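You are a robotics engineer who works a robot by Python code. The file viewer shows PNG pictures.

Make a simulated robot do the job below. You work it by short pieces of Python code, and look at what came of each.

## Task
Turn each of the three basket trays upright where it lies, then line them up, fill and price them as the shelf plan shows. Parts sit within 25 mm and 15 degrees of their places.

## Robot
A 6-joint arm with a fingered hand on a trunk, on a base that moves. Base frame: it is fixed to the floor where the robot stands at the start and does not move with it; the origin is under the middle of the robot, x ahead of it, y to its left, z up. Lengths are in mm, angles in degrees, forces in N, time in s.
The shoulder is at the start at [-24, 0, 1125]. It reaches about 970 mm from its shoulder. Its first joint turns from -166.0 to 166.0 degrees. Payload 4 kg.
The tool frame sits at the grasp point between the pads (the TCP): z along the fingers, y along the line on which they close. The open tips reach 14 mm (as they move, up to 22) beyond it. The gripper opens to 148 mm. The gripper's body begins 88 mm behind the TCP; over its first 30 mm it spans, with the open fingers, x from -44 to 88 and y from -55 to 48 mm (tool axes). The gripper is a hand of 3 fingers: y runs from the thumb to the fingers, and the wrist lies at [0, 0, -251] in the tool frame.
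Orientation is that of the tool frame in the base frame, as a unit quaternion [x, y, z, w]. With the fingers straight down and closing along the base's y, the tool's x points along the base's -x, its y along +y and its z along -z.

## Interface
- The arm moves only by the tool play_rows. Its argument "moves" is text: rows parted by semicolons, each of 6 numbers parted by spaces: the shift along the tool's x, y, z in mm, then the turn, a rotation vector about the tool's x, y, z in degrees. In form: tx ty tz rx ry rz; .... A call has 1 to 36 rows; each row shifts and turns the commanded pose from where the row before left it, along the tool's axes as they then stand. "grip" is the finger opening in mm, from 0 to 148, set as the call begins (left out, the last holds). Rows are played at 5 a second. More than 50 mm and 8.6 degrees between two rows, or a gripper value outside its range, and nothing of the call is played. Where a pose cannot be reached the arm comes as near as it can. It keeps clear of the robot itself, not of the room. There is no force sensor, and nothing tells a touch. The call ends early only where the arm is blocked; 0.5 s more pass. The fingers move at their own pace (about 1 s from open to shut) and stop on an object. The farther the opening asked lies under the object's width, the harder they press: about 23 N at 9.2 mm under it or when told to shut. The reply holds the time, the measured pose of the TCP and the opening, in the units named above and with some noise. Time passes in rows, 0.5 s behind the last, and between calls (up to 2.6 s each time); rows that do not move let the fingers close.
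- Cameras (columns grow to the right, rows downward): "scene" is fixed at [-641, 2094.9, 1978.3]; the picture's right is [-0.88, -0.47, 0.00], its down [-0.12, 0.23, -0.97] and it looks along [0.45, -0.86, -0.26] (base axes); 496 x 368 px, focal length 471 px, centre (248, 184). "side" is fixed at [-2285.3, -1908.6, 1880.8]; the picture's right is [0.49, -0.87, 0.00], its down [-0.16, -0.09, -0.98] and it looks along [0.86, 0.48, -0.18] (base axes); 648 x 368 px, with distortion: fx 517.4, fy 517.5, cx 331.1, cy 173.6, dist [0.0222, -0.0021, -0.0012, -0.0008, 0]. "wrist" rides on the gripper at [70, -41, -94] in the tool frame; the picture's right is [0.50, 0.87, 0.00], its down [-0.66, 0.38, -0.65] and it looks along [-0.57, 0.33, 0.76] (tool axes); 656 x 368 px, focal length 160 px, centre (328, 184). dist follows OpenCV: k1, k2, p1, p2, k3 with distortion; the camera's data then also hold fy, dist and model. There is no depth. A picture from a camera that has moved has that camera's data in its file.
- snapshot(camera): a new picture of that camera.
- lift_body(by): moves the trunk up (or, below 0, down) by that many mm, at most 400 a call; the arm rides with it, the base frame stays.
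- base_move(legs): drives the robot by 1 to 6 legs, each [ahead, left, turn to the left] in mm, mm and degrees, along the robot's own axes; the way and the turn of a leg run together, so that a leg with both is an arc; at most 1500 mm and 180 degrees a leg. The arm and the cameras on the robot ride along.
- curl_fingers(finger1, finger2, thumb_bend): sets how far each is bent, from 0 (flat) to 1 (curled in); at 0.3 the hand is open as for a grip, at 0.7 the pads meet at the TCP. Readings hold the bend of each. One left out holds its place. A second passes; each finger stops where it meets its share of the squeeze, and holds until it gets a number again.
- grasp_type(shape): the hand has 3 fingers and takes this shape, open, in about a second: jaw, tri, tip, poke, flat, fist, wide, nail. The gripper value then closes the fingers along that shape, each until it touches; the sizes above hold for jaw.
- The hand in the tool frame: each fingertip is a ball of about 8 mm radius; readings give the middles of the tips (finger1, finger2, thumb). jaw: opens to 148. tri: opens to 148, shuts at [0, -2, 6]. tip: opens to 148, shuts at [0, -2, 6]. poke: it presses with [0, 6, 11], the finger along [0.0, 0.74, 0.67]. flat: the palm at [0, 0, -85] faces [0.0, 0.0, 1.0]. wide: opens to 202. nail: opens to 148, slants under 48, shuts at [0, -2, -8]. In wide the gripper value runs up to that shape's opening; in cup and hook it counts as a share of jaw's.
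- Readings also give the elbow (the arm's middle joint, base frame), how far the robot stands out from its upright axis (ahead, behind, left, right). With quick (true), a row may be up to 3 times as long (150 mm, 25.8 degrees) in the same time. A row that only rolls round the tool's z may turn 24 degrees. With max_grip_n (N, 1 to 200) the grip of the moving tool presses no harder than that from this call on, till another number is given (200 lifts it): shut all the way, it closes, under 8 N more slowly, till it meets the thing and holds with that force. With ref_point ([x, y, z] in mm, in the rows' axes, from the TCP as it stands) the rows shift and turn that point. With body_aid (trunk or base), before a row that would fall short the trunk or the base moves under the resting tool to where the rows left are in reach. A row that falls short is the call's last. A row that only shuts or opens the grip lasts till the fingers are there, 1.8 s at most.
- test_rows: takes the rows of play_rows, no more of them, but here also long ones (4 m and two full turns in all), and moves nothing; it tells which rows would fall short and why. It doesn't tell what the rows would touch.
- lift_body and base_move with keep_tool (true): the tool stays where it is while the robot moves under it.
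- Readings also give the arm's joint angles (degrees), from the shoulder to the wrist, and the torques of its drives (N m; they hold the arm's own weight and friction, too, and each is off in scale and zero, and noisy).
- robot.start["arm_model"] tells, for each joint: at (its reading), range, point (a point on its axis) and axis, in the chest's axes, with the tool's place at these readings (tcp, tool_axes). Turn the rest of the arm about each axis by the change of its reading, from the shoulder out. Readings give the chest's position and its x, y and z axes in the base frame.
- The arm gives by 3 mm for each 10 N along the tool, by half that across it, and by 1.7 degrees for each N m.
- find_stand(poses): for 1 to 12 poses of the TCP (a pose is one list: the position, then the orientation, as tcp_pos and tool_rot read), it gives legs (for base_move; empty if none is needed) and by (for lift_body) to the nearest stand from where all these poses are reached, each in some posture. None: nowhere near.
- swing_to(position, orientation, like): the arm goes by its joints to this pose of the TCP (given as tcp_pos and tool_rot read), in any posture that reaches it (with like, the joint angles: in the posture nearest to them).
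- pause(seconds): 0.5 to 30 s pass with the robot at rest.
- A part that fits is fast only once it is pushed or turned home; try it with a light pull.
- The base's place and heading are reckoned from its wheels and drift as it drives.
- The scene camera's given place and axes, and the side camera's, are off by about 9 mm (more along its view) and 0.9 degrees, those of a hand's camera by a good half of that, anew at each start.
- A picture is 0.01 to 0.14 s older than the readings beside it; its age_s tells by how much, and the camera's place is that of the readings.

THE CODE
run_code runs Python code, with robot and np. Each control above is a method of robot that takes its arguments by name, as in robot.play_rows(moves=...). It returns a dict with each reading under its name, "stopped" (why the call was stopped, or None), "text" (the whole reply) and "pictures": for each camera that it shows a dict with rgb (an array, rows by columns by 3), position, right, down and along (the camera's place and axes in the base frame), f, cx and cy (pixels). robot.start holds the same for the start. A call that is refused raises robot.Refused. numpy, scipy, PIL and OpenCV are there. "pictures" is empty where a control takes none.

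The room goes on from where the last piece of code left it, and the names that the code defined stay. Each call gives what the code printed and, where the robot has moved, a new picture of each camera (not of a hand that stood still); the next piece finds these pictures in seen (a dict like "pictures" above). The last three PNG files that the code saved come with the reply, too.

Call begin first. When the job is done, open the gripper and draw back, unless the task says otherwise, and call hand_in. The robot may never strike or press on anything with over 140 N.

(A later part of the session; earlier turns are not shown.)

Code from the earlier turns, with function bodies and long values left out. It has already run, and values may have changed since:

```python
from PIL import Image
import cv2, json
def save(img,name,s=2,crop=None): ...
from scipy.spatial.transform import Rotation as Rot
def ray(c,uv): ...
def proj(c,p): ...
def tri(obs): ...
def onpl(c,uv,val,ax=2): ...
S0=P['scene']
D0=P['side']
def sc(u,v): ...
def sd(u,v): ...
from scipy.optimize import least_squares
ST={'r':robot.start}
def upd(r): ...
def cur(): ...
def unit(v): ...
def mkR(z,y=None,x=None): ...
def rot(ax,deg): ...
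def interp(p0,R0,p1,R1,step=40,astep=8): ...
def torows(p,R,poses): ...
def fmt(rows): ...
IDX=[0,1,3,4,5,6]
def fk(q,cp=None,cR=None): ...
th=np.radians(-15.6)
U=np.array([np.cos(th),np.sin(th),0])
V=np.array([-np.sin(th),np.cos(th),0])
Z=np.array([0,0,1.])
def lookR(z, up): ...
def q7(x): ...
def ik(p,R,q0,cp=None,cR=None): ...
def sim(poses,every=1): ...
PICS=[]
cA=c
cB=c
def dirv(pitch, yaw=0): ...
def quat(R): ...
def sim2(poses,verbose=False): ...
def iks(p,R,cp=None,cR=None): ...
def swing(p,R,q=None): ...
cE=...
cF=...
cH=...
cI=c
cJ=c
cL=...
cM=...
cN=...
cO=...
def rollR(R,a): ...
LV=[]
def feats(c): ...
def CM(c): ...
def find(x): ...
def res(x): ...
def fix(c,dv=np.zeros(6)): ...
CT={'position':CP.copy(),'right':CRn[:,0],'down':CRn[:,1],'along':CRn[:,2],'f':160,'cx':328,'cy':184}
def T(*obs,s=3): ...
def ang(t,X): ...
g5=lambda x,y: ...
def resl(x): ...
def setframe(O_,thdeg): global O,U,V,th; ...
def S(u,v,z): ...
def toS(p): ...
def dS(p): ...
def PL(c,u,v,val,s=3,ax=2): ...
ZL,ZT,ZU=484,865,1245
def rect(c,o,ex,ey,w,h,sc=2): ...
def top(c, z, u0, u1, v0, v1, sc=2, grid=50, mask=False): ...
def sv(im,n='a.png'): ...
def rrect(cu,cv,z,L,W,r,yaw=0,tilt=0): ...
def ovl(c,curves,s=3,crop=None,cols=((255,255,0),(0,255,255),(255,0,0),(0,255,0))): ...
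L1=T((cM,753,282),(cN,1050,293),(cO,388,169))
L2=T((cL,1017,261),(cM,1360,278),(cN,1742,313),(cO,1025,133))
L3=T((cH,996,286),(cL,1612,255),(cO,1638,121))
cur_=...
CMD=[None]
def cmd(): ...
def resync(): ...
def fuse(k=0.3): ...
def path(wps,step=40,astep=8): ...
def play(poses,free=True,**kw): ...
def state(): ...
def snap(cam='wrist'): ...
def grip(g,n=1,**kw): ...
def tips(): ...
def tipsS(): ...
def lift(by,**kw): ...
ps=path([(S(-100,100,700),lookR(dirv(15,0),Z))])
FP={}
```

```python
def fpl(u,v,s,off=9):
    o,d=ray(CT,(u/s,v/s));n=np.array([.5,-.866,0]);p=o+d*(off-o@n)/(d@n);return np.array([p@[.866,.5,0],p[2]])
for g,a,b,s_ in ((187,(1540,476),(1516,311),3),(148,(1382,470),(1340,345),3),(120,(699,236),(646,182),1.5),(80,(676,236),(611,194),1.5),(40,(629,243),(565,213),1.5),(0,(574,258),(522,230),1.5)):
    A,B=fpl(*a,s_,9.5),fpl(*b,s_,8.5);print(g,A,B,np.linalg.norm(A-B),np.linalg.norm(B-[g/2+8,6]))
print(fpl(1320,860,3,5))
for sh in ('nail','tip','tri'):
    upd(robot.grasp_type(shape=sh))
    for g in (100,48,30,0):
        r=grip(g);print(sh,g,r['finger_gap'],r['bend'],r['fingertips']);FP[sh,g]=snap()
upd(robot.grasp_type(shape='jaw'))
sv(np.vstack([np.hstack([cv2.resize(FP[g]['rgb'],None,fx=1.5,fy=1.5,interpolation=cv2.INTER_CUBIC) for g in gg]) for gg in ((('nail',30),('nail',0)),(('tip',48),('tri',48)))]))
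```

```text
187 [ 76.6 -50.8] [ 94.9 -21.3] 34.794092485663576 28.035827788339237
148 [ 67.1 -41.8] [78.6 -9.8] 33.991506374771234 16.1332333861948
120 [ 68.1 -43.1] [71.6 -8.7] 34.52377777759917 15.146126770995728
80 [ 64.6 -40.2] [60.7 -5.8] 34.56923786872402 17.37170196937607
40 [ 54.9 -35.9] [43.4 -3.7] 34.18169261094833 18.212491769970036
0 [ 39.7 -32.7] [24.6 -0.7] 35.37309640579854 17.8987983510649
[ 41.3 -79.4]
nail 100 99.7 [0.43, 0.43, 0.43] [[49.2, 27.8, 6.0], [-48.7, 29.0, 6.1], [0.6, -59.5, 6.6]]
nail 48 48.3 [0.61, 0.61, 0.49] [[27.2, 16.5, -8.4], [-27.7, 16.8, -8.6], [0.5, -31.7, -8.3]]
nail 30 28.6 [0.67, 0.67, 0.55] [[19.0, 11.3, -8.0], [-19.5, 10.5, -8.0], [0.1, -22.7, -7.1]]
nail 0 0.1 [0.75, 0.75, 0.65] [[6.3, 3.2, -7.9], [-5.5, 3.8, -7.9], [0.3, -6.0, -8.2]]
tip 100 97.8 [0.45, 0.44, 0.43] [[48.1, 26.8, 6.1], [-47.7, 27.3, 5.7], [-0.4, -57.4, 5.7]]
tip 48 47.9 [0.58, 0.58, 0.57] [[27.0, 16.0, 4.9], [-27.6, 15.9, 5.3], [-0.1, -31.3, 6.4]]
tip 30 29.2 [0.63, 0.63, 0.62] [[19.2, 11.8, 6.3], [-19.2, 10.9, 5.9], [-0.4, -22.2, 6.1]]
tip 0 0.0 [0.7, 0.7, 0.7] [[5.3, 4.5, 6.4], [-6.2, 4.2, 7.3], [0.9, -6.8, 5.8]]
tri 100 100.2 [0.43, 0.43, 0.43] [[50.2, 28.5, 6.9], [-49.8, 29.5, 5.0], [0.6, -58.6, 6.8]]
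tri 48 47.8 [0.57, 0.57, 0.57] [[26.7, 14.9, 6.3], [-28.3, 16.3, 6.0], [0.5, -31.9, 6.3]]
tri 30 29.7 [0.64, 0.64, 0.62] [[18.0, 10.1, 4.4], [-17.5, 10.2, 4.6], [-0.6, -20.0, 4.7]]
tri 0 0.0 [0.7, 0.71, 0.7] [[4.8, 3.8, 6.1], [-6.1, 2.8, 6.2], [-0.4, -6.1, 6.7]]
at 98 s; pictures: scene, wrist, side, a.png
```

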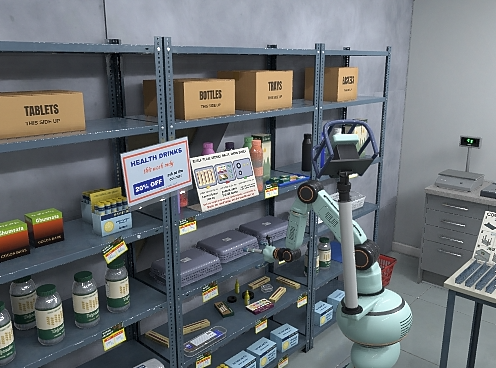

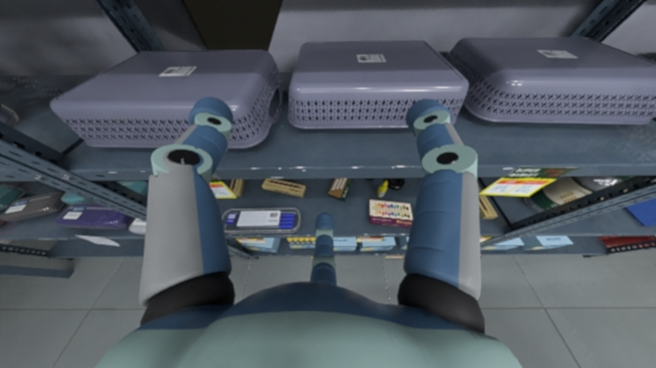

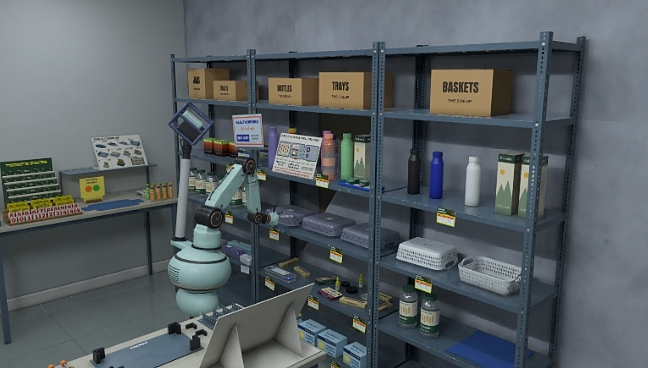

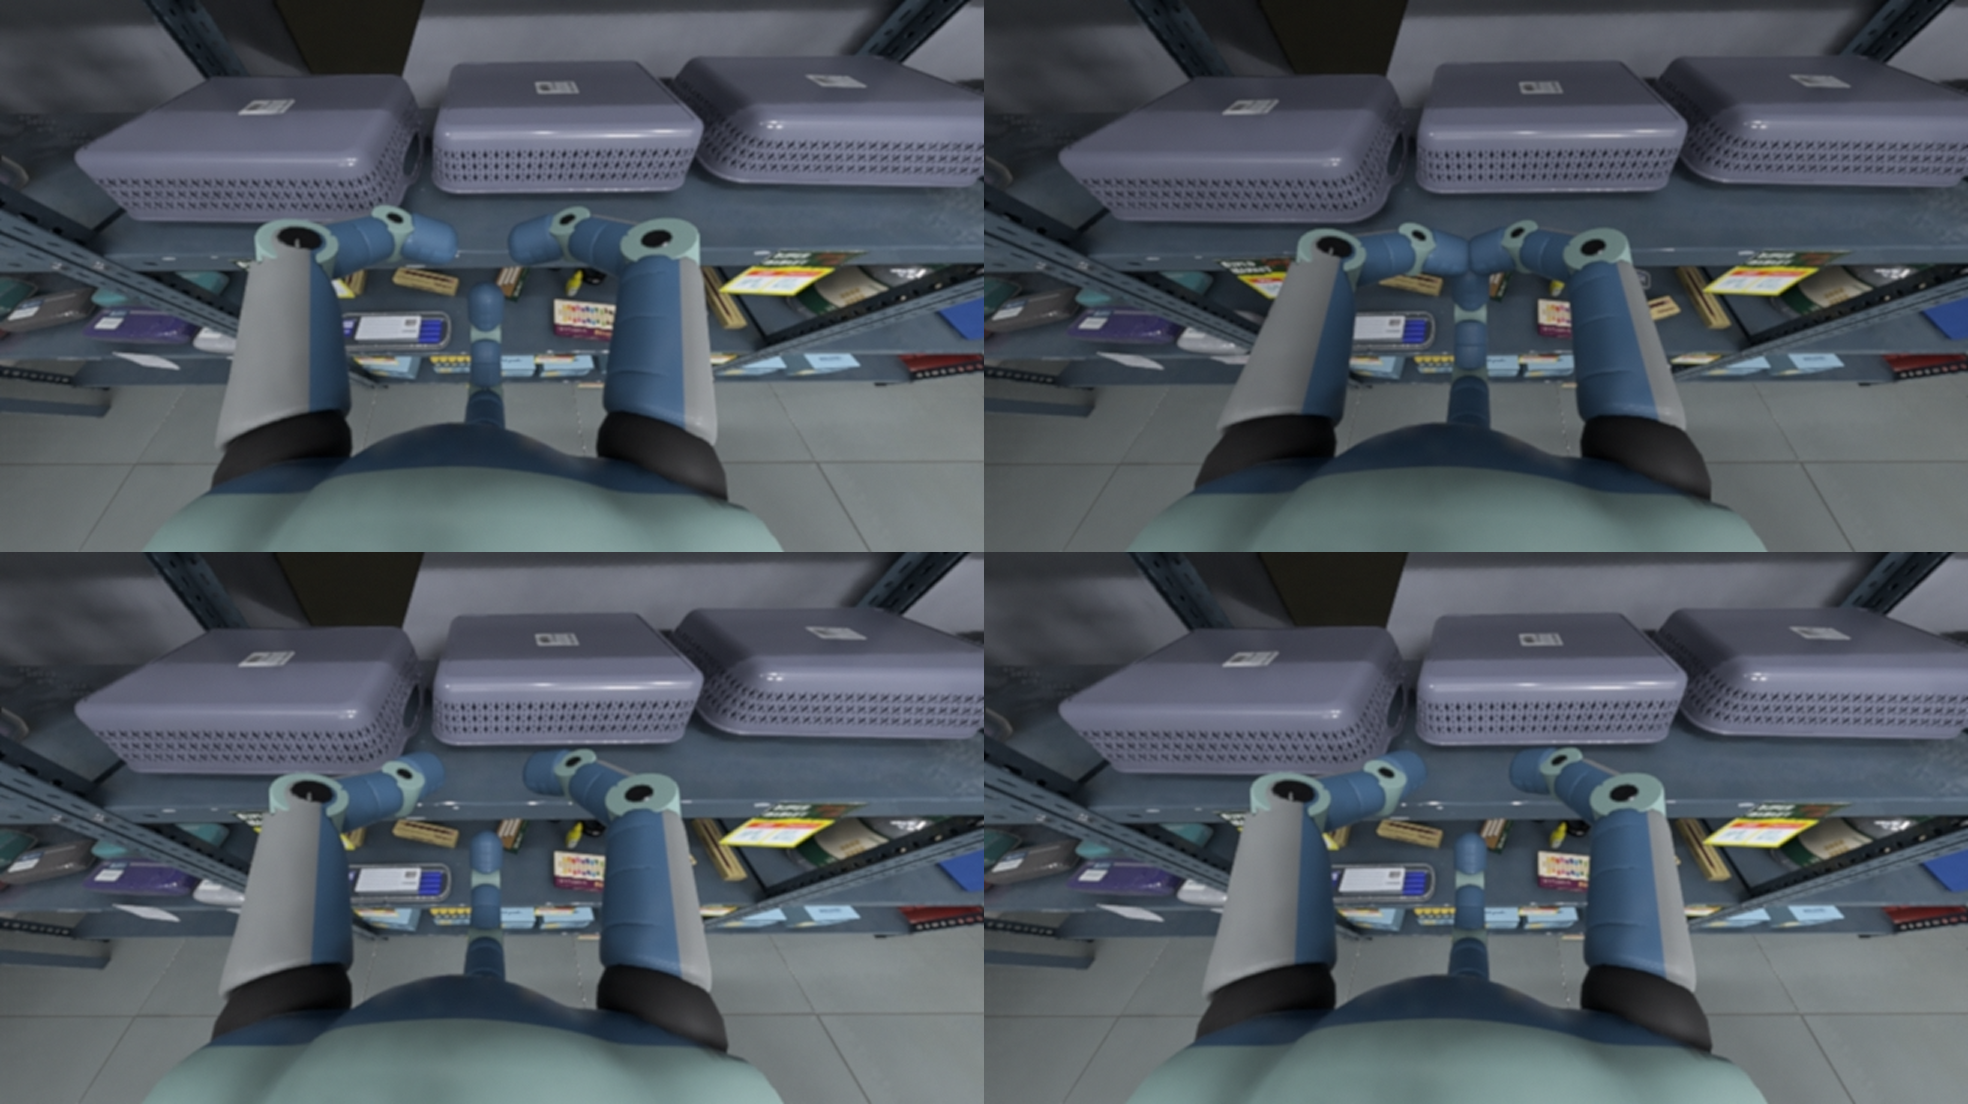

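```python
print('upL',[PL(cB,a,b,-3,ax=0) for a,b in ((50,657),(310,657),(422,782),(200,779))])
print('upR',[PL(cA,a,b,-3,ax=0) for a,b in ((1636,657),(1897,660),(1757,785),(1528,777))])
print('trL',[PL(cN,a,b,-3,ax=0) for a,b in ((933,614),(1135,647),(1112,718),(948,687))])
print('trR',[PL(cH,a,b,-3,ax=0) for a,b in ((828,657),(1022,638),(1010,705),(860,728))])
print('back upright',PL(LV[1],1172,212,ZL),PL(LV[1],1215,218,ZL),PL(LV[7],878,205,ZL))
print('flask',PL(cE,785,412,ZU),PL(cE,932,365,ZU),'green',PL(cE,600,484,ZU),PL(cE,678,410,ZU),'orange',PL(cF,200,587,ZU),PL(cF,292,545,ZU))
print('blue tray',T((cE,1318,308),(cF,1228,133)),T((cE,845,657),(cF,648,487)),T((cE,795,437),(cF,611,262)))
print('hd sign',tri([(S0,sc(388,82)),(D0,sd(783,342))]),toS(tri([(S0,sc(388,82)),(D0,sd(783,342))])[0]),toS(tri([(S0,sc(412,325)),(D0,sd(789,435))])[0]))
c1=snap('scene');c2=snap('side')
_,_,pts=fk(ST['r']['joint angles'])
print(proj(c1,pts),proj(c2,pts))
sv(np.hstack([ovl(c1,[pts],6,(240,160,400,320)),ovl(c2,[pts],6,(170,130,330,290))]))
```

```text
upL [array([  -3. ,  518.2, 1256.4]), array([  -3. ,  422.5, 1256. ]), array([  -3. ,  427.3, 1181.9]), array([  -3. ,  525.1, 1184.1])]
upR [array([  -3. ,  -76.6, 1312.1]), array([  -3. , -180.2, 1309.9]), array([  -3. , -191.3, 1228.6]), array([  -3. ,  -78. , 1235.2])]
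trL [array([ -3. , 398.9, 861.2]), array([ -3. , 300. , 864.8]), array([ -3., 293., 776.]), array([ -3. , 396.9, 772.4])]
trR [array([  -3. , -230.1,  885.2]), array([  -3. , -325.2,  867.8]), array([  -3. , -322.1,  776.5]), array([  -3. , -225.4,  789.7])]
back upright [ 371.4 -540.4  484. ] [ 354.  -574.9  484. ] [384.8 547.4 484. ]
flask [ 175.  -253.3 1245. ] [ 177.5 -338.8 1245. ] green [ 164.3 -153.3 1245. ] [ 196.5 -197.9 1245. ] orange [  56.1  -90.8 1245. ] [  62.5 -120.6 1245. ]
blue tray (array([ 128.9, -550.6, 1259.6]), array([0.9, 0.9])) (array([  33.1, -254.7, 1254.9]), array([0.6, 0.6])) (array([ 144.3, -258.1, 1261.8]), array([0.7, 0.7]))
hd sign (array([ 625.8,  295.8, 1629. ]), array([2.2, 2.2])) [  47.5  489.6 1629. ] [  43.6  474.8 1403.1]
[[376.  288. ]
 [374.1 253.3]
 [321.1 190.4]
 [309.9 209.5]
 [301.8 252.8]
 [291.1 252.5]] [[202.6 246.4]
 [204.8 216.7]
 [240.  164.4]
 [246.6 180.3]
 [251.  216.5]
 [259.9 217.3]]
at 98 s; pictures: a.png
```

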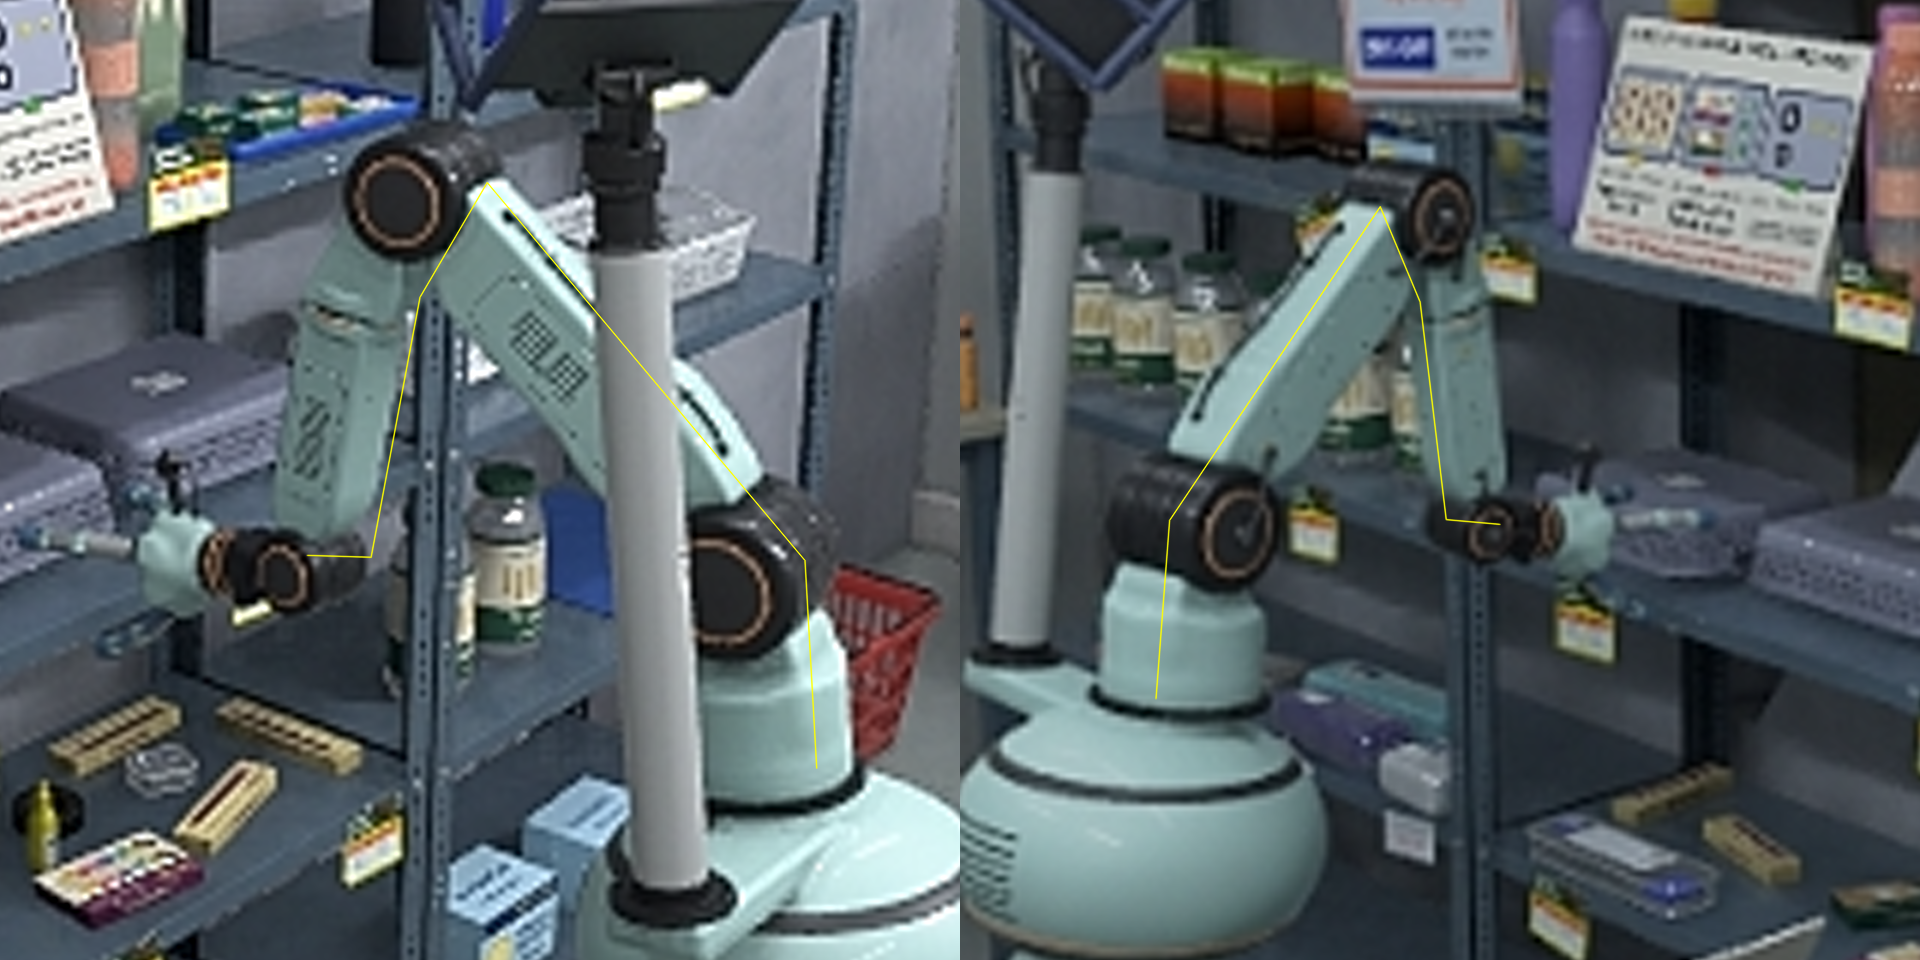

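```python
def front(c,u,z0,z1,v0,v1,sc=3,grid=20):
    im=rect(c,S(u,v1,z1),-V,-Z,int(v1-v0),int(z1-z0),sc).copy();ov=im.copy()
    for z in range(int(np.ceil(z0/grid))*grid,int(z1)+1,grid): cv2.line(ov,(0,int((z1-z)*sc)),(im.shape[1],int((z1-z)*sc)),(0,255,255),1)
    for v in range(int(np.ceil(v0/grid))*grid,int(v1)+1,grid): cv2.line(ov,(int((v1-v)*sc),0),(int((v1-v)*sc),im.shape[0]),(0,255,255),1)
    im=cv2.addWeighted(im,.75,ov,.25,0)
    for z in range(int(np.ceil(z0/grid))*grid,int(z1)+1,grid): cv2.putText(im,str(z),(2,int((z1-z)*sc)+4),0,.4,(255,255,255),1)
    for v in range(int(np.ceil(v0/grid))*grid,int(v1)+1,grid*2): cv2.putText(im,str(v),(int((v1-v)*sc)-14,12),0,.4,(255,255,255),1)
    return im
sv(np.vstack([np.hstack([front(c,-3,750,910,-380,-180) for c in (cH,cI,cJ)]),np.hstack([front(FP[0],-3,750,910,-380,-180),front(FP[0],-3,750,910,240,440),front(cN,-3,750,910,240,440)])]))
```

```text
at 98 s; pictures: a.png
```

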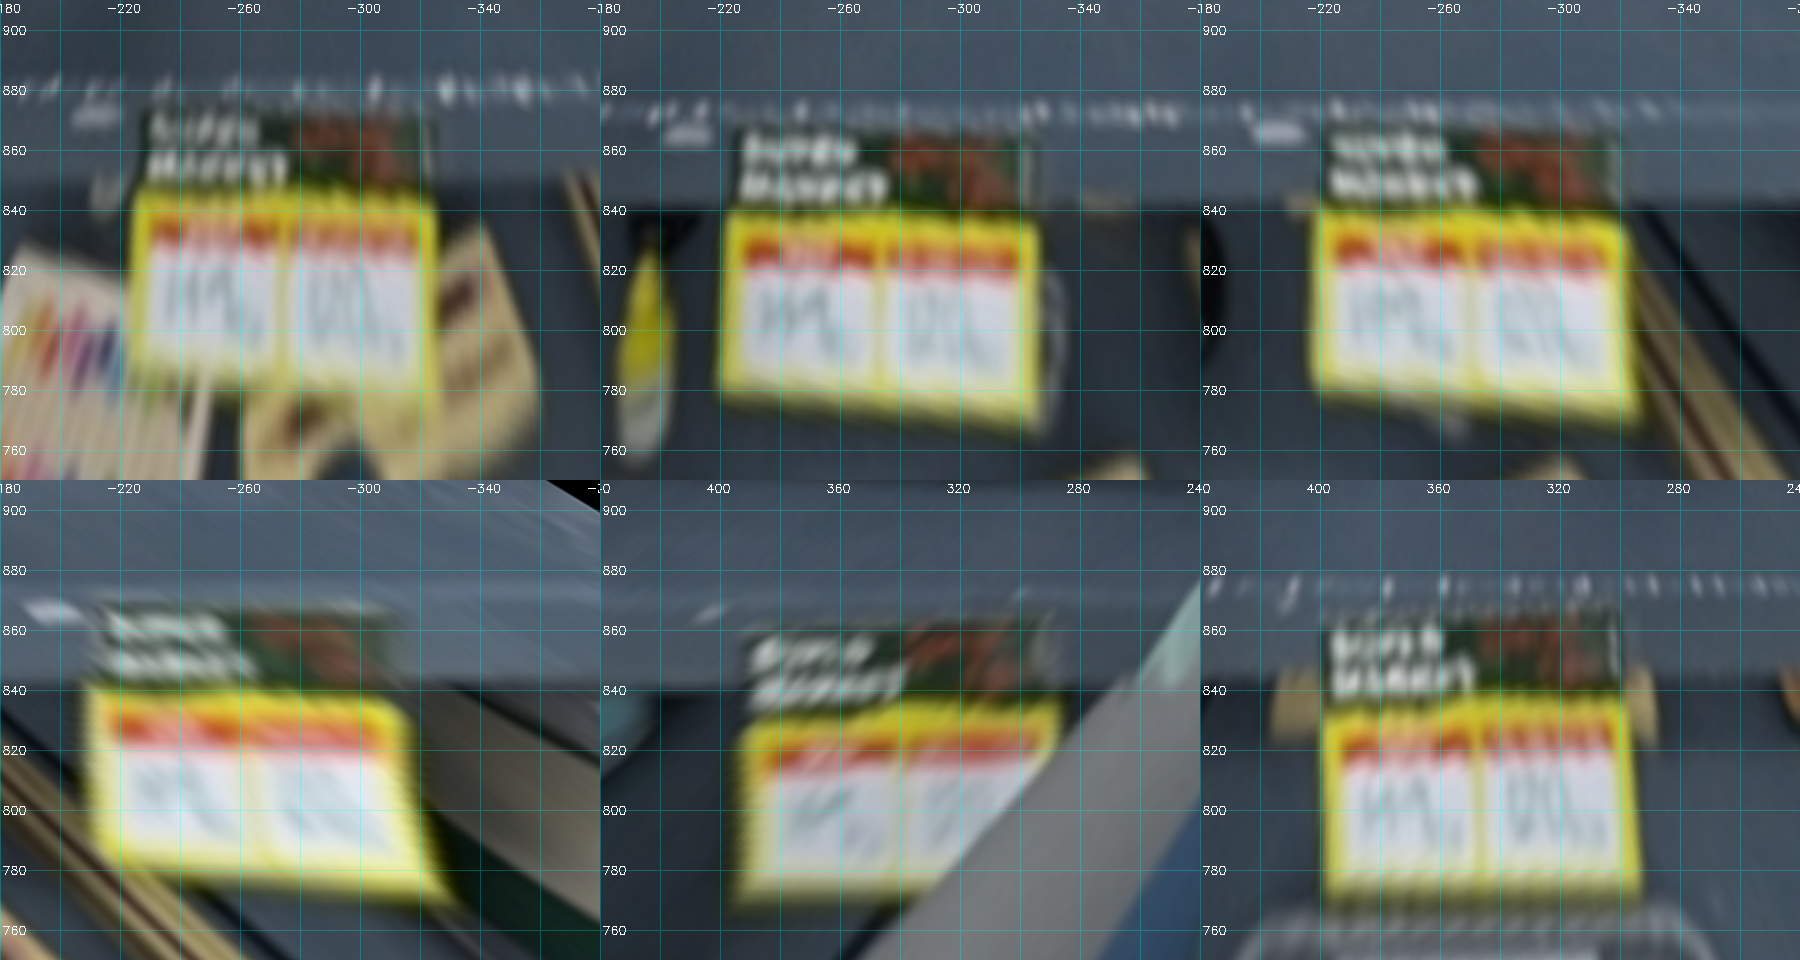

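```python
KP=[(S(165,370,948.5),sc(378,697),None),(S(211,10.5,948.6),sc(583,597),sd(984,655)),(S(214.6,-358.6,949),sc(781,520),sd(1113,683)),
(S(329,-188,580),sc(634,793),sd(1082,819)),(S(172,-118,580),sc(686,851),sd(1012,829)),(S(2,348,817),sc(502,861),sd(822,699)),(S(2,-274,819),sc(872,680),sd(1008,763)),(S(2,-134,1268),sc(807,352),sd(965,543))]
def calib(c,obs):
    def mk(x):
        d=dict(c);Rr=CM(c)@Rot.from_rotvec(np.radians(x[3:])).as_matrix();d['right'],d['down'],d['along']=Rr.T;d['position']=c['position']+x[:3];return d
    f=least_squares(lambda x:np.r_[np.concatenate([proj(mk(x),p)[0]-uv for p,uv in obs])/0.7,x[:3]/12,x[3:]/1.],np.zeros(6));print(f.x,f.fun[:-6]*.7);d=mk(f.x);d.pop('rgb');return d
SC=calib(S0,[(p,a) for p,a,b in KP]);SD=calib(D0,[(p,b) for p,a,b in KP if b])
def snapf(n):
    c=dict(SC if n=='scene' else SD);c['rgb']=robot.snapshot(camera=n)['pictures'][n]['rgb'];return c
for z in (750,800,850,900): print(z,toS(onpl(SD,(325,354),z)),toS(onpl(SC,(445,285),z)),toS(onpl(SD,(243,304),z)))
print(toS(onpl(SC,(443,368),0)))
# ---------- clearance model
FT=np.array([[8,40,-33,25,-1,6],[28,55,-36,43,-4,6],[48,65,-40,61,-6,6],[68,68,-43,72,-9,6],[82,67,-42,79,-10,6],[102,77,-48,93,-20,-8],[112,82,-55,103,-27,-12]])
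FD=np.array([[.866,.5,0],[-.866,.5,0],[0,-1,0]]);EZ=np.array([0,0,1.])
def handsph(rs):
    out=[]
    for k,(d,r) in enumerate(zip(FD,rs)):
        a=[np.interp(r,FT[:,0],FT[:,i]) for i in range(1,6)]
        J=[40*d-87*EZ,a[0]*d+a[1]*EZ,a[2]*d+a[3]*EZ,r*d+a[4]*EZ];RR=[12,10,8.5,8]
        for i,n in enumerate((4,3,2)):
            for t in np.arange(n)/n: out.append((J[i]+(J[i+1]-J[i])*t,RR[i]+(RR[i+1]-RR[i])*t,'f%d.%d'%(k+1,i)))
        out.append((J[3],8,'tip%d'%(k+1)))
    for a in range(0,360,30): out.append((np.array([30*np.cos(np.radians(a)),30*np.sin(np.radians(a)),-106]),21,'palm'))
    out+=[(np.array([70,-41,-102.]),20,'cam'),(np.array([50,-29,-108.]),14,'cam')]
    for z in (-135,-160,-185,-210,-235): out.append((np.array([0,0,z]),38,'wrist'))
    return out
def rs_of(g): return [g/2+8]*3 if np.isscalar(g) else list(g)
OB={}
def aabb(n,u0,u1,v0,v1,z0,z1): OB[n]=(np.array([(u0+u1)/2,(v0+v1)/2,(z0+z1)/2]),np.array([(u1-u0)/2,(v1-v0)/2,(z1-z0)/2]),0)
def obox(n,u,v,z0,du,dv,h,yaw=0): OB[n]=(np.array([u,v,z0+h/2]),np.array([du/2,dv/2,h/2]),yaw)
for n,z in (('bL',ZL),('bT',ZT),('bU',ZU),('b4',1625),('b0',104)): aabb(n,0,380,-1750,1750,z-32,z)
aabb('wall',400,500,-2000,2000,0,2000)
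for sg,n in ((1,'L'),(-1,'R')):
    aabb('post'+n,-3,40,min(sg*535,sg*622),max(sg*535,sg*622),0,1900);aabb('postB'+n,340,385,min(sg*535,sg*622),max(sg*535,sg*622),0,1900)
aabb('tagTL',-4,4,290,402,768,863);aabb('tagTR',-4,4,-330,-220,765,863);aabb('tagUL',-4,4,420,527,1178,1260);aabb('tagUR',-4,4,-192,-75,1222,1314)
aabb('plan',0,130,-30,400,1245,1520);aabb('sign',-10,10,470,900,1390,1660)
aabb('flask',175,265,-340,-252,1245,1560);aabb('green',160,245,-205,-120,1245,1560);aabb('orange',45,135,-140,-45,1245,1560)
def sdf(Pn,ob):
    c,h,y=ob;d=Pn-c
    if y: a=np.radians(y);d=np.stack([d[:,0]*np.cos(a)+d[:,1]*np.sin(a),-d[:,0]*np.sin(a)+d[:,1]*np.cos(a),d[:,2]],1)
    q=np.abs(d)-h;return np.linalg.norm(np.maximum(q,0),axis=1)+np.minimum(q.max(1),0)
def armsph(q,cp,cR):
    p,R,J=fk(q,cp,cR);out=[]
    sh,el,f5,wr=J[1],J[2],J[3],J[4];fa=unit(wr-f5);ax4=unit(np.cross(el-sh,wr-el));ax6=unit(np.cross(fa,R[:,2])+1e-6)
    for t in np.linspace(0,1,6): out.append((sh+(el-sh)*t,58,'upper'))
    for t in (-25,25): out.append((el+ax4*t,54,'elbow'))
    for t in np.linspace(-70,195,10): out.append((f5+fa*t,43,'fore'))
    for t in (-22,0,22): out.append((wr+ax6*t,39,'j6'))
    return out
def clear(p,R,q,g,cp=None,cR=None,extra=[]):
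    sp=[(p+R@a,r,n) for a,r,n in handsph(rs_of(g))+extra]+(armsph(q,cp,cR) if q is not None else [])
    Pn=toS(np.array([s_[0] for s_ in sp]));rr=np.array([s_[1] for s_ in sp]);out={}
    for n,ob in OB.items():
        d=sdf(Pn,ob)-rr;i=d.argmin();out[n]=(d[i],sp[i][2])
    return out
def check(poses,g,q0=None,cp=None,cR=None,lim=20,extra=[],quiet=False):
    q=np.array(ST['r']['joint angles'] if q0 is None else q0,float);Q=[q];E=[];best={}
    for i,(p,R) in enumerate(poses):
        q,e=ik(p,R,q,cp,cR);Q.append(q);E.append(e)
        for n,(d,w) in clear(p,R,q,g,cp,cR,extra).items():
            if n not in best or d<best[n][0]: best[n]=(d,w,i)
    Q=np.array(Q);dq=np.abs(np.diff(Q,axis=0)).max()
    ok=max(E)<2 and Q[:,3].max()<141 and dq<30
    if not quiet or not ok:
        print('chk n=%d err %.1f dq %.0f'%(len(poses),max(E),dq),'q4 %.0f..%.0f q5 %.0f..%.0f q6 %.0f..%.0f q7 %.0f..%.0f'%(Q[:,3].min(),Q[:,3].max(),Q[:,4].min(),Q[:,4].max(),Q[:,5].min(),Q[:,5].max(),Q[:,6].min(),Q[:,6].max()),
          {n:'%.0f %s@%d'%b for n,b in best.items() if b[0]<lim})
    check.q=q;check.best=best
    return ok
TR={1:[165,370],2:[211,10.5],3:[214.6,-358.6]}
for k,(u,v) in TR.items(): obox('tray%d'%k,u,v,ZT,255,330,84)
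def Rp(pitch,yaw=0,roll=0):
    # roll 0: thumb up, finger pair down
    return mkR(dirv(pitch,yaw),y=-Z if pitch<89 else -dirv(0,yaw))@rot([0,0,1],roll)
def at(pt,R,off): return pt-R@np.array(off,float)
R=Rp(35);g=140;off=[0,39,6]
ps=path([(at(S(-60,10,990),R,off),R),(at(S(190,10,990),R,off),R),(at(S(190,10,953),R,off),R),(at(S(40,5,953),R,off),R)])
check(ps,g)
```

```text
[ 3.4 -7.6  9.5  0.   1.1  0.1] [ 0.3  0.6  0.8  0.4  0.9  0.3 -0.3  0.7 -0.5  0.4 -0.3 -1.4 -0.2 -0.4 -0.7 -0.5]
[-9.3  2.4  5.2  0.1 -0.2 -0.1] [ 0.7  0.1 -1.1  1.8  0.7  0.2  0.5  0.2 -0.2 -0.1  0.4 -0.5 -1.  -1.7]
750 [-776.5 -988.4  750. ] [-829.2 -699.7  750. ] [-740.5 -344.4  750. ]
800 [ -837.  -1051.9   800. ] [-862.8 -596.2  800. ] [-802.7 -436.3  800. ]
850 [ -897.6 -1115.5   850. ] [-896.4 -492.6  850. ] [-864.8 -528.2  850. ]
900 [ -958.2 -1179.    900. ] [-930.  -389.1  900. ] [-927.  -620.1  900. ]
[ -773.2 -1030.3    -0. ]
chk n=20 err 15.8 dq 117 q4 40..130 q5 2..164 q6 -67..18 q7 14..172 {'bU': '3 j6@14', 'tray2': '-4 tip1@15'}
at 98 s; pictures: none, as the robot has not moved
```

```python
def baseS():
    x,y,h=ST['r']['robot x, y, heading'];s_=toS([x,y,0]);return np.array([s_[0],s_[1],h-np.degrees(th)])
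def chest(bu,bv,trunk,hd=0):
    # trunk: mm above the lowest (0..317)
    t=trunk/275;pit=np.radians(14.0+(7.6-14.0)*t);f=dirv(0,hd);l=np.cross(Z,f)
    cp=S(bu,bv,857.4+272.5*t)+f*(-41.5+(-53.7+41.5)*t)
    return cp,np.stack([f*np.cos(pit)-Z*np.sin(pit),l,f*np.sin(pit)+Z*np.cos(pit)],1)
def iks(p,R,cp=None,cR=None):
    out=[];r=ST['r']
    if cp is None: cp=np.array(r['chest position']);cR=np.array(r['chest axes']).T
    w=cR.T@(p-R[:,2]*251-cp);q1=-np.degrees(np.arctan2(w[1],w[0]-30))
    for q5,q6 in ((0,40),(0,-40),(100,40),(-100,40),(100,-40),(-100,-40)):
        for q7_ in (-100,100):
            q,e=ik(p,R,[q1,30,0,80,q5,q6,q7_],cp,cR)
            if e<1 and not any(np.abs(q-o).max()<2 for o in out): out.append(q)
    return sorted(out,key=lambda q:abs(q[4]))
def chain(wps,step=40,astep=8):
    out=[wps[0]];p,R=wps[0]
    for q,Q in wps[1:]:
        out+=interp(p,R,q,Q,step,astep);p,R=q,Q
    return out
def plan(wps,g,b,**kw):
    cp,cR=chest(*b);qs=iks(*wps[0],cp,cR)
    if not qs: print('no ik');return False
    return check(chain(wps),g,qs[0],cp,cR,**kw)
print(baseS())
def dragw(k,v1,pitch=15,roll=0,yaw=0):
    u,v=TR[k];R=Rp(pitch,yaw,roll);off=[0,39,6]
    return [(at(S(*a),R,off),R) for a in ((-60,v,985),(u-20,v,985),(u-20,v,953),(u-30,v1,953),(52,v1,953),(52,v1,985),(-60,v1,985))]
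for k,v1,bv in ((2,3,0),(1,350,0),(1,350,150),(3,-348,0),(3,-348,-200)):
    print(k,bv);plan(dragw(k,v1),140,(-600,bv,275))
```

```text
[-673.3   28.9    0.4]
2 0
no ik
1 0
chk n=16 err 0.0 dq 9 q4 64..109 q5 51..62 q6 -61..-40 q7 130..153 {'tray1': '-4 tip1@7'}
1 150
chk n=16 err 0.0 dq 8 q4 86..128 q5 30..38 q6 -63..-40 q7 154..167 {'tray1': '-4 tip1@7'}
3 0
chk n=18 err 0.0 dq 13 q4 49..109 q5 -68..-51 q6 -61..-34 q7 -153..-121 {'tray3': '-4 tip1@8'}
3 -200
chk n=18 err 0.0 dq 9 q4 79..133 q5 -29..-22 q6 -64..-33 q7 -171..-158 {'tray3': '-4 tip1@8'}
at 98 s; pictures: none, as the robot has not moved
```

```python
def Rf(pitch,yaw=0,k=0,up=True):
    # finger k (0=f1,1=f2,2=thumb) on the upper/far side (or the lower/near side)
    z=dirv(pitch,yaw);upv=dirv(pitch-90,yaw)*(1 if up else -1)
    d=unit(FD[k]);A=np.stack([d,np.cross(EZ,d),EZ],1);B=np.stack([upv,np.cross(z,upv),z],1)
    return B@A.T
def pairoff(k,r): return -unit(FD[k])*r/2+6*EZ
def dragw(k,v1,pitch=15,yaw=0):
    u,v=TR[k];R=Rf(pitch,yaw,0);off=pairoff(0,78)
    return [(at(S(*a),R,off),R) for a in ((-60,v,985),(u-20,v,985),(u-20,v,953),(u-30,v1,953),(52,v1,953),(52,v1,985),(-60,v1,985))]
for k,v1,bv in ((2,3,0),(1,350,0),(3,-348,0)):
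    print(k,bv);plan(dragw(k,v1),140,(-620,bv,275))
w=dragw(2,3)
ps=path([(at(S(-60,10,985),w[0][1],pairoff(0,78)),w[0][1])]);check(ps,148)
```

```text
2 0
chk n=18 err 0.0 dq 10 q4 80..135 q5 0..2 q6 -63..-31 q7 58..60 {'tray2': '-4 tip3@8'}
1 0
chk n=16 err 0.0 dq 10 q4 58..106 q5 52..64 q6 -59..-38 q7 6..32 {'tray1': '-4 tip3@7'}
3 0
chk n=18 err 0.0 dq 15 q4 40..107 q5 -75..-51 q6 -59..-32 q7 88..128 {'tray3': '-4 tip3@8'}
chk n=8 err 0.0 dq 7 q4 125..130 q5 -3..11 q6 -67..-56 q7 62..118 {}
at 98 s; pictures: none, as the robot has not moved
```

```python
def goto_base(bu,bv,hd=0,**kw):
    b=baseS();d=np.array([bu-b[0],bv-b[1]]);a=np.radians(b[2])
    leg=[float(d[0]*np.cos(a)+d[1]*np.sin(a)),float(-d[0]*np.sin(a)+d[1]*np.cos(a)),0.0]
    legs=[leg]
    if abs(hd-b[2])>1.5: legs.append([0,0,float(hd-b[2])])
    r=upd(robot.base_move(legs=legs,**kw));resync();print('base',baseS());return r
def go(wps,g=None,step=40,astep=8,force=False,allow=(),minc=4,free=True,quiet=False,gs=None,extra=[],**kw):
    ps=path(wps,step,astep)
    gg=gs if gs is not None else (g if g is not None else [np.hypot(*t[:2]) for t in tips()])
    ok=check(ps,gg,quiet=quiet,extra=extra)
    bad={n:b for n,b in check.best.items() if b[0]<minc and n not in allow}
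    if (not ok or bad) and not force: raise RuntimeError('path refused %s'%bad)
    if g is not None: kw['grip']=g
    r=play(ps,free=free,**kw)
    if r['stopped']: state();raise RuntimeError(r['stopped'])
    return r
go([(S(-130,20,1000),w[0][1])],g=140)
goto_base(-620,0)
go(w[:2]);state();print(tipsS(),tips())
c=snap();sv(ovl(c,[rrect(211,10.5,880,330,255,40),rrect(211,10.5,948.5,270,197,20)]))
```

```text
chk n=8 err 0.0 dq 7 q4 130..138 q5 -2..11 q6 -68..-67 q7 60..118 {}
base [-621.5   -0.4    0.4]
chk n=8 err 0.0 dq 10 q4 80..138 q5 -2..2 q6 -68..-30 q7 59..60 {}
t 104.0 tcpS [ 194.    10.2 1024.4] z [0.96, -0.0, -0.26] y [0.13, -0.87, 0.48] gap 138.8 q [ -0.4  46.8  80.6   2.3 -30.   58.2] trunk -272.0
[[ 219.9   10.4 1098.9]
 [ 190.   -57.6  985.8]
 [ 189.8   77.8  985.1]] [[ 68.2  39.2   5.3]
 [-67.1  39.4   6.4]
 [  0.2 -78.1   6.2]]
at 104 s; pictures: scene, wrist, side, a.png
```

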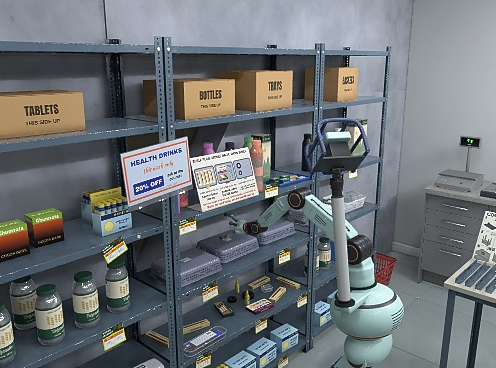

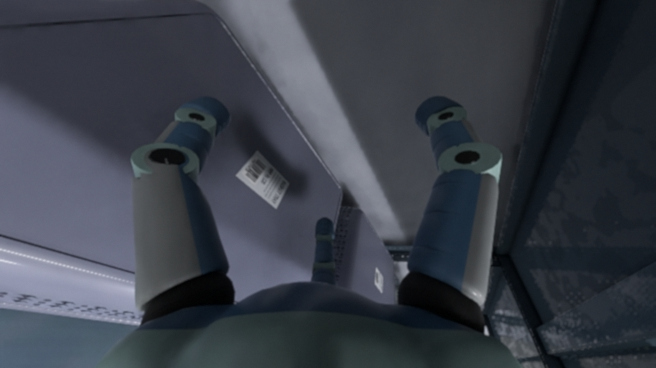

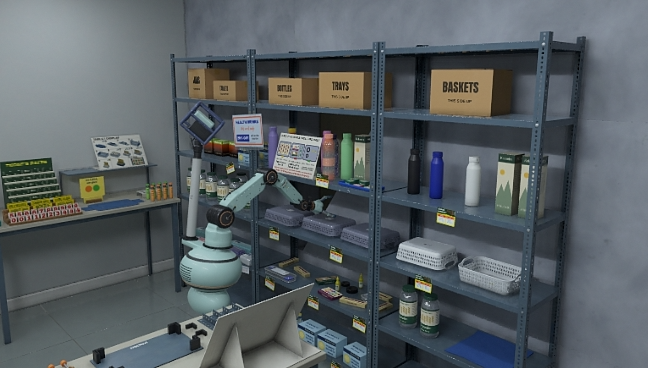

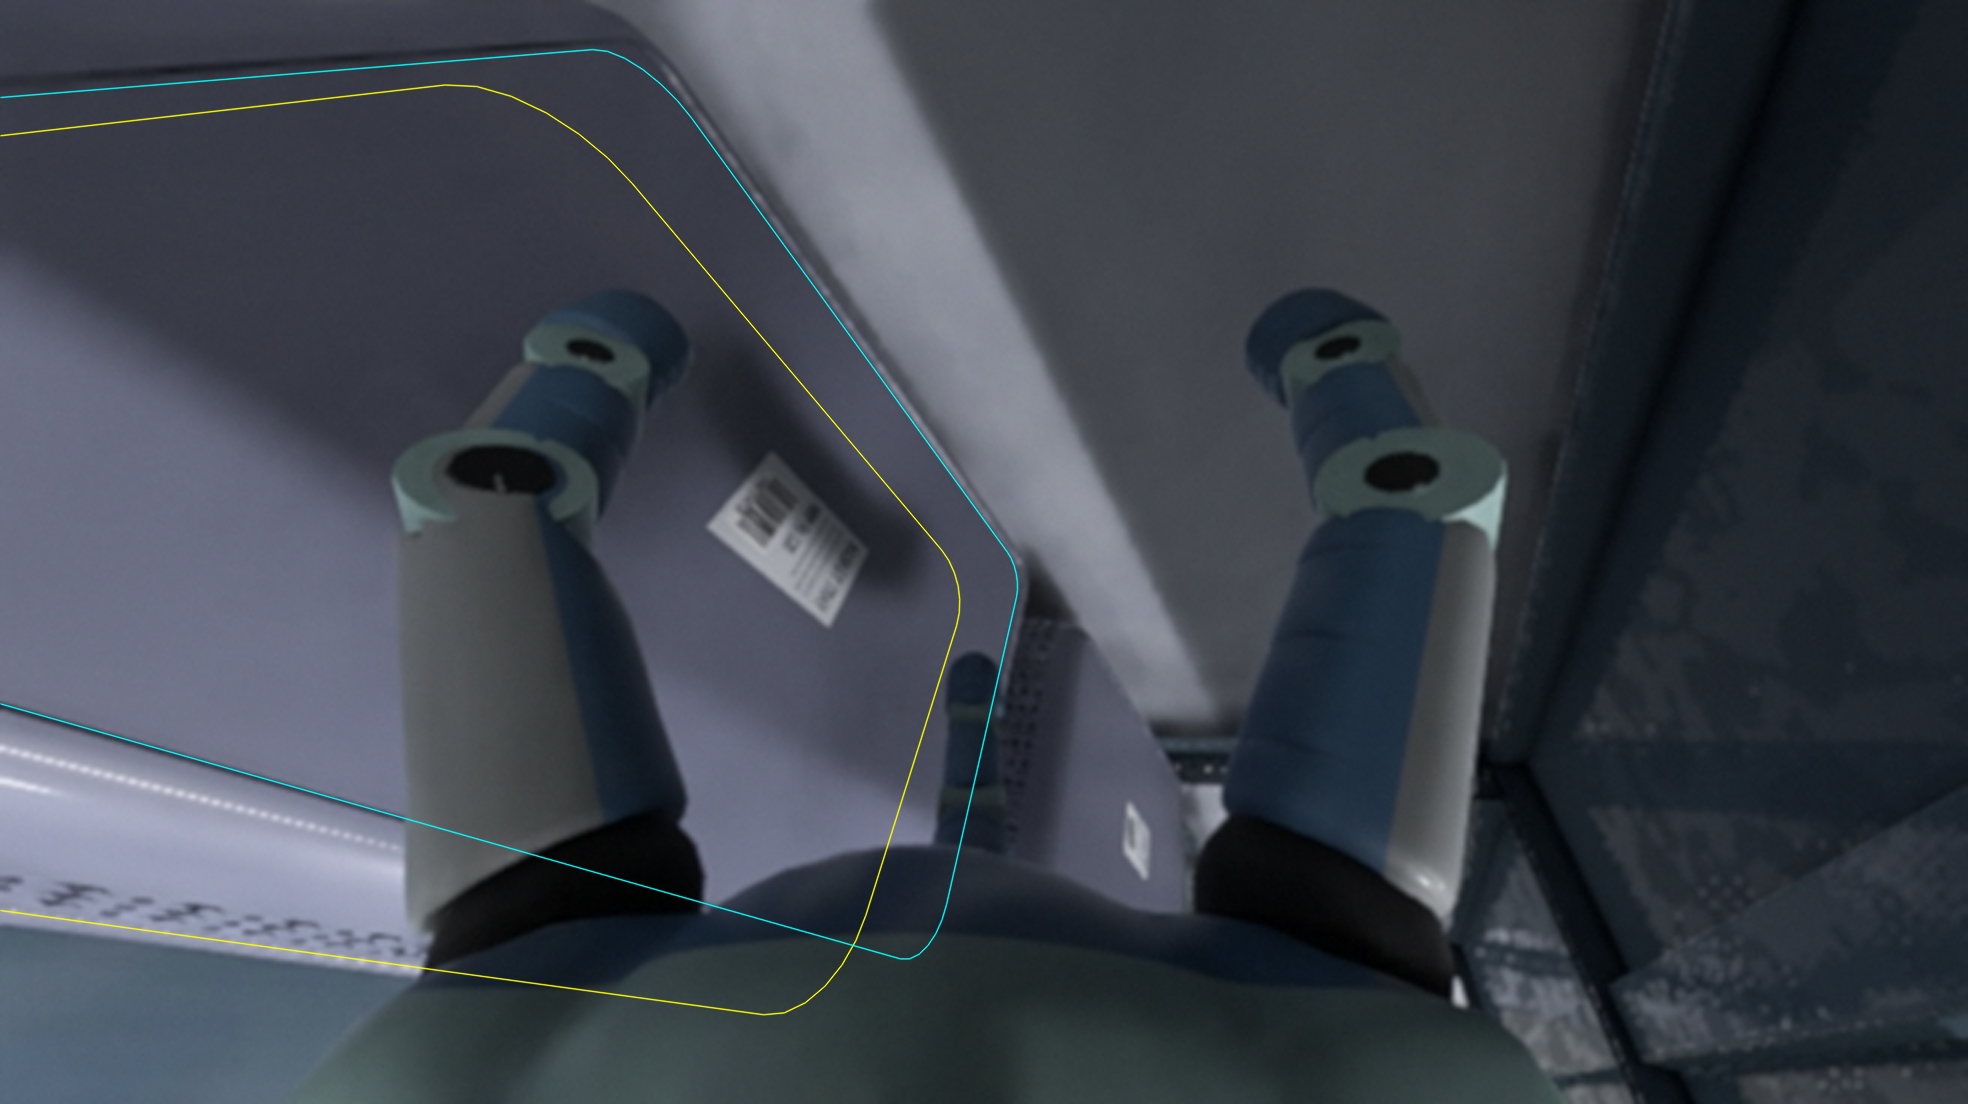

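```python
R=w[0][1];off=pairoff(0,78)
for z in (962,957,954,951):
    go([(at(S(191,10.5,z),R,off),R)],step=15,allow=('tray2',),free=z>958,quiet=True)
    print(z,dS(cur()[0]-cmd()[0]),tipsS()[1:,2],tips()[1:].ravel(),ST['r']['joint torques'])
```

```text
962 [1.3 0.3 1.4] [964.5 964. ] [-67.1  39.4   6.4   0.2 -78.1   6.2] [0.19, -25.36, 0.42, -8.04, -0.18, -1.18, 0.06]
957 [ 0.8 -1.5  1.7] [959.  959.6] [-67.1  39.4   6.4   0.  -76.5   5.9] [0.25, -22.56, 0.34, -5.74, -0.22, -0.01, -0.15]
954 [ 0.4 -1.3  4.2] [959.9 959.4] [-65.5  40.2   6.3   0.  -76.5   5.9] [0.24, -18.73, 0.26, -3.72, -0.1, 1.0, -0.28]
951 [ 0.4 -1.2  6.5] [959.1 958.8] [-65.5  40.2   6.3   0.  -76.5   5.9] [-0.45, -14.75, 0.41, -1.38, -0.26, 2.11, -0.36]
at 107 s; pictures: scene, wrist, side
```

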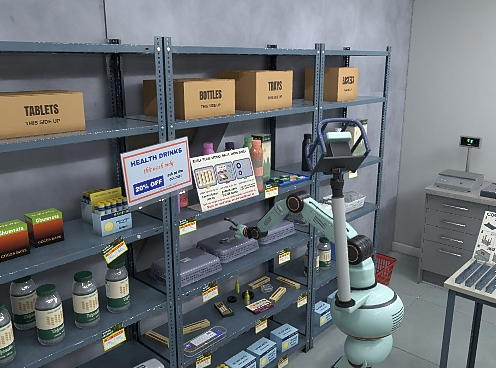

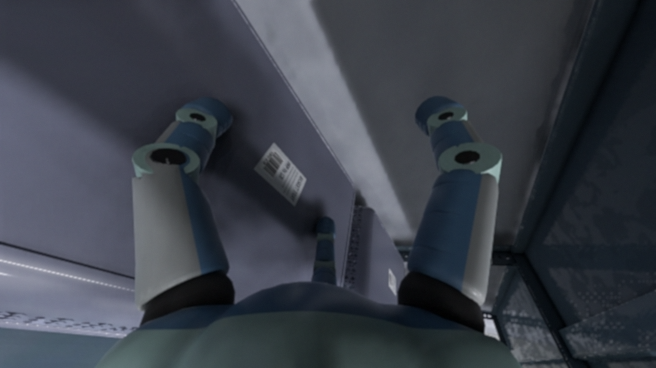

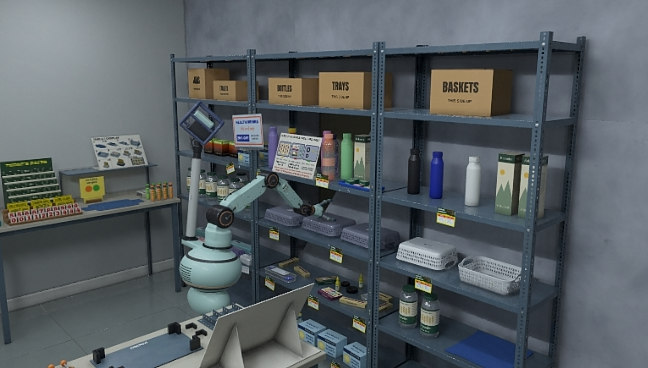

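```python
go([(at(S(191,10.5,954),R,off),R),(at(S(120,4,954),R,off),R)],step=12,allow=('tray2',),free=False,quiet=True)
print(dS(cur()[0]-cmd()[0]),tipsS()[1:],ST['r']['joint torques'])
c=snap();sv(ovl(c,[rrect(140,4,880,330,255,40),rrect(140,4,949,275,202,20)],2))
```

```text
[ 1.1 -1.6 -0.7] [[118.9 -66.5 951.3]
 [120.5  70.4 952.7]] [-0.5, -22.38, 0.36, -5.72, 0.06, -0.5, 0.12]
at 109 s; pictures: scene, wrist, side, a.png
```

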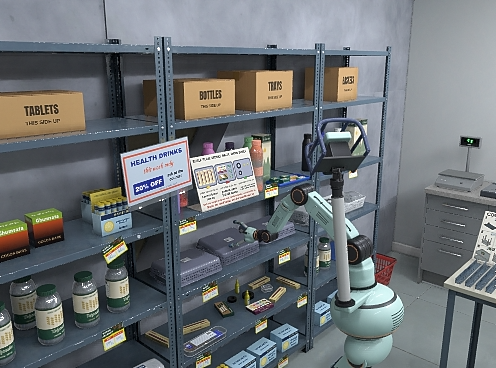

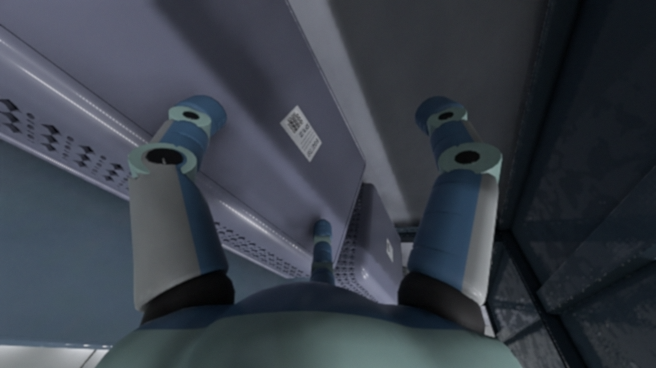

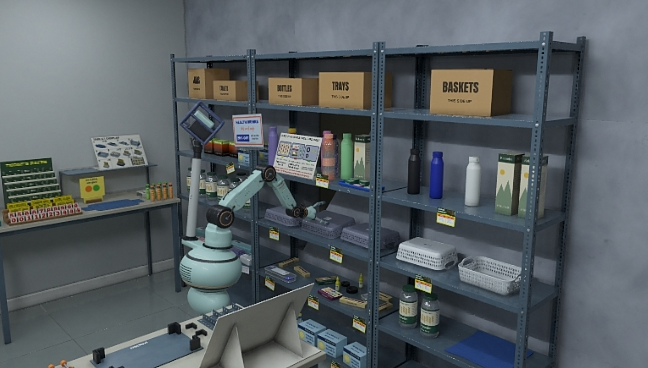

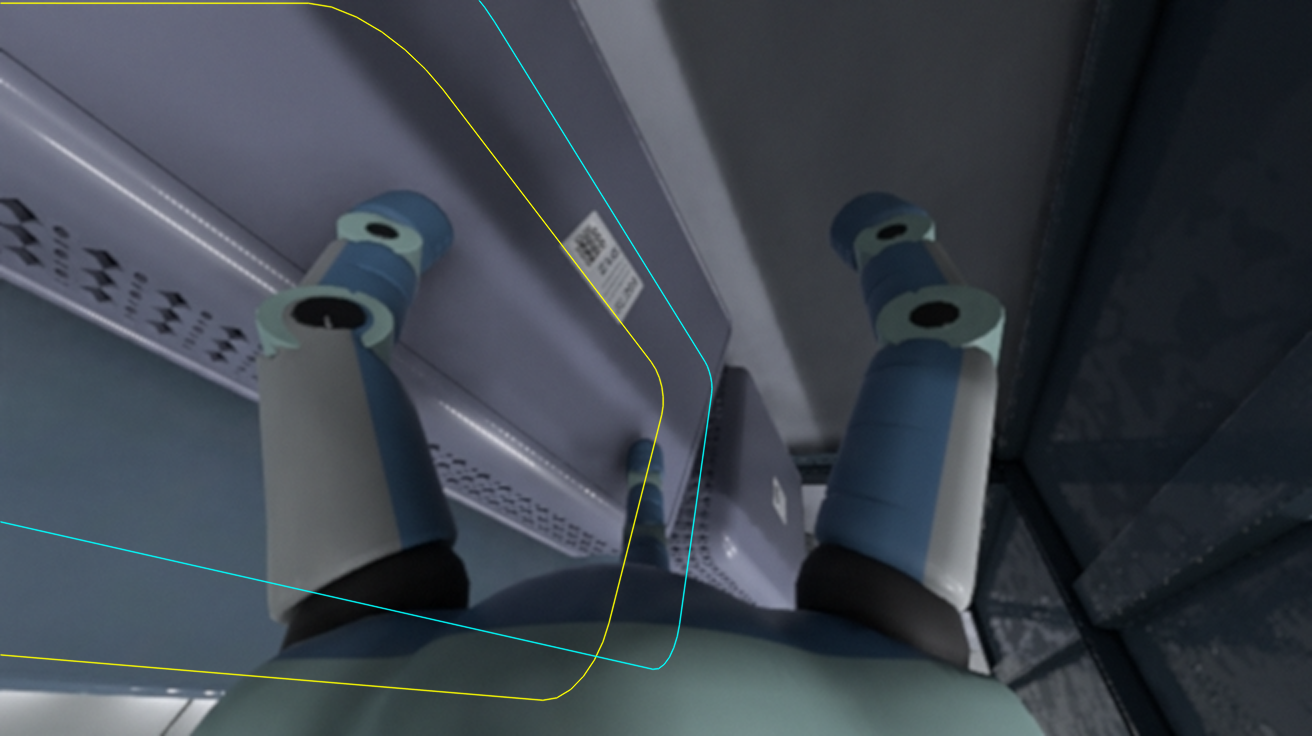

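```python
go([(at(S(120,4,990),R,off),R)],step=20,allow=('tray2',),quiet=True)
robot.pause(seconds=0.5)
c=snap();sv(top(c,950,50,350,-200,220,3,25))
```

```text
at 110 s; pictures: scene, wrist, side, a.png
```

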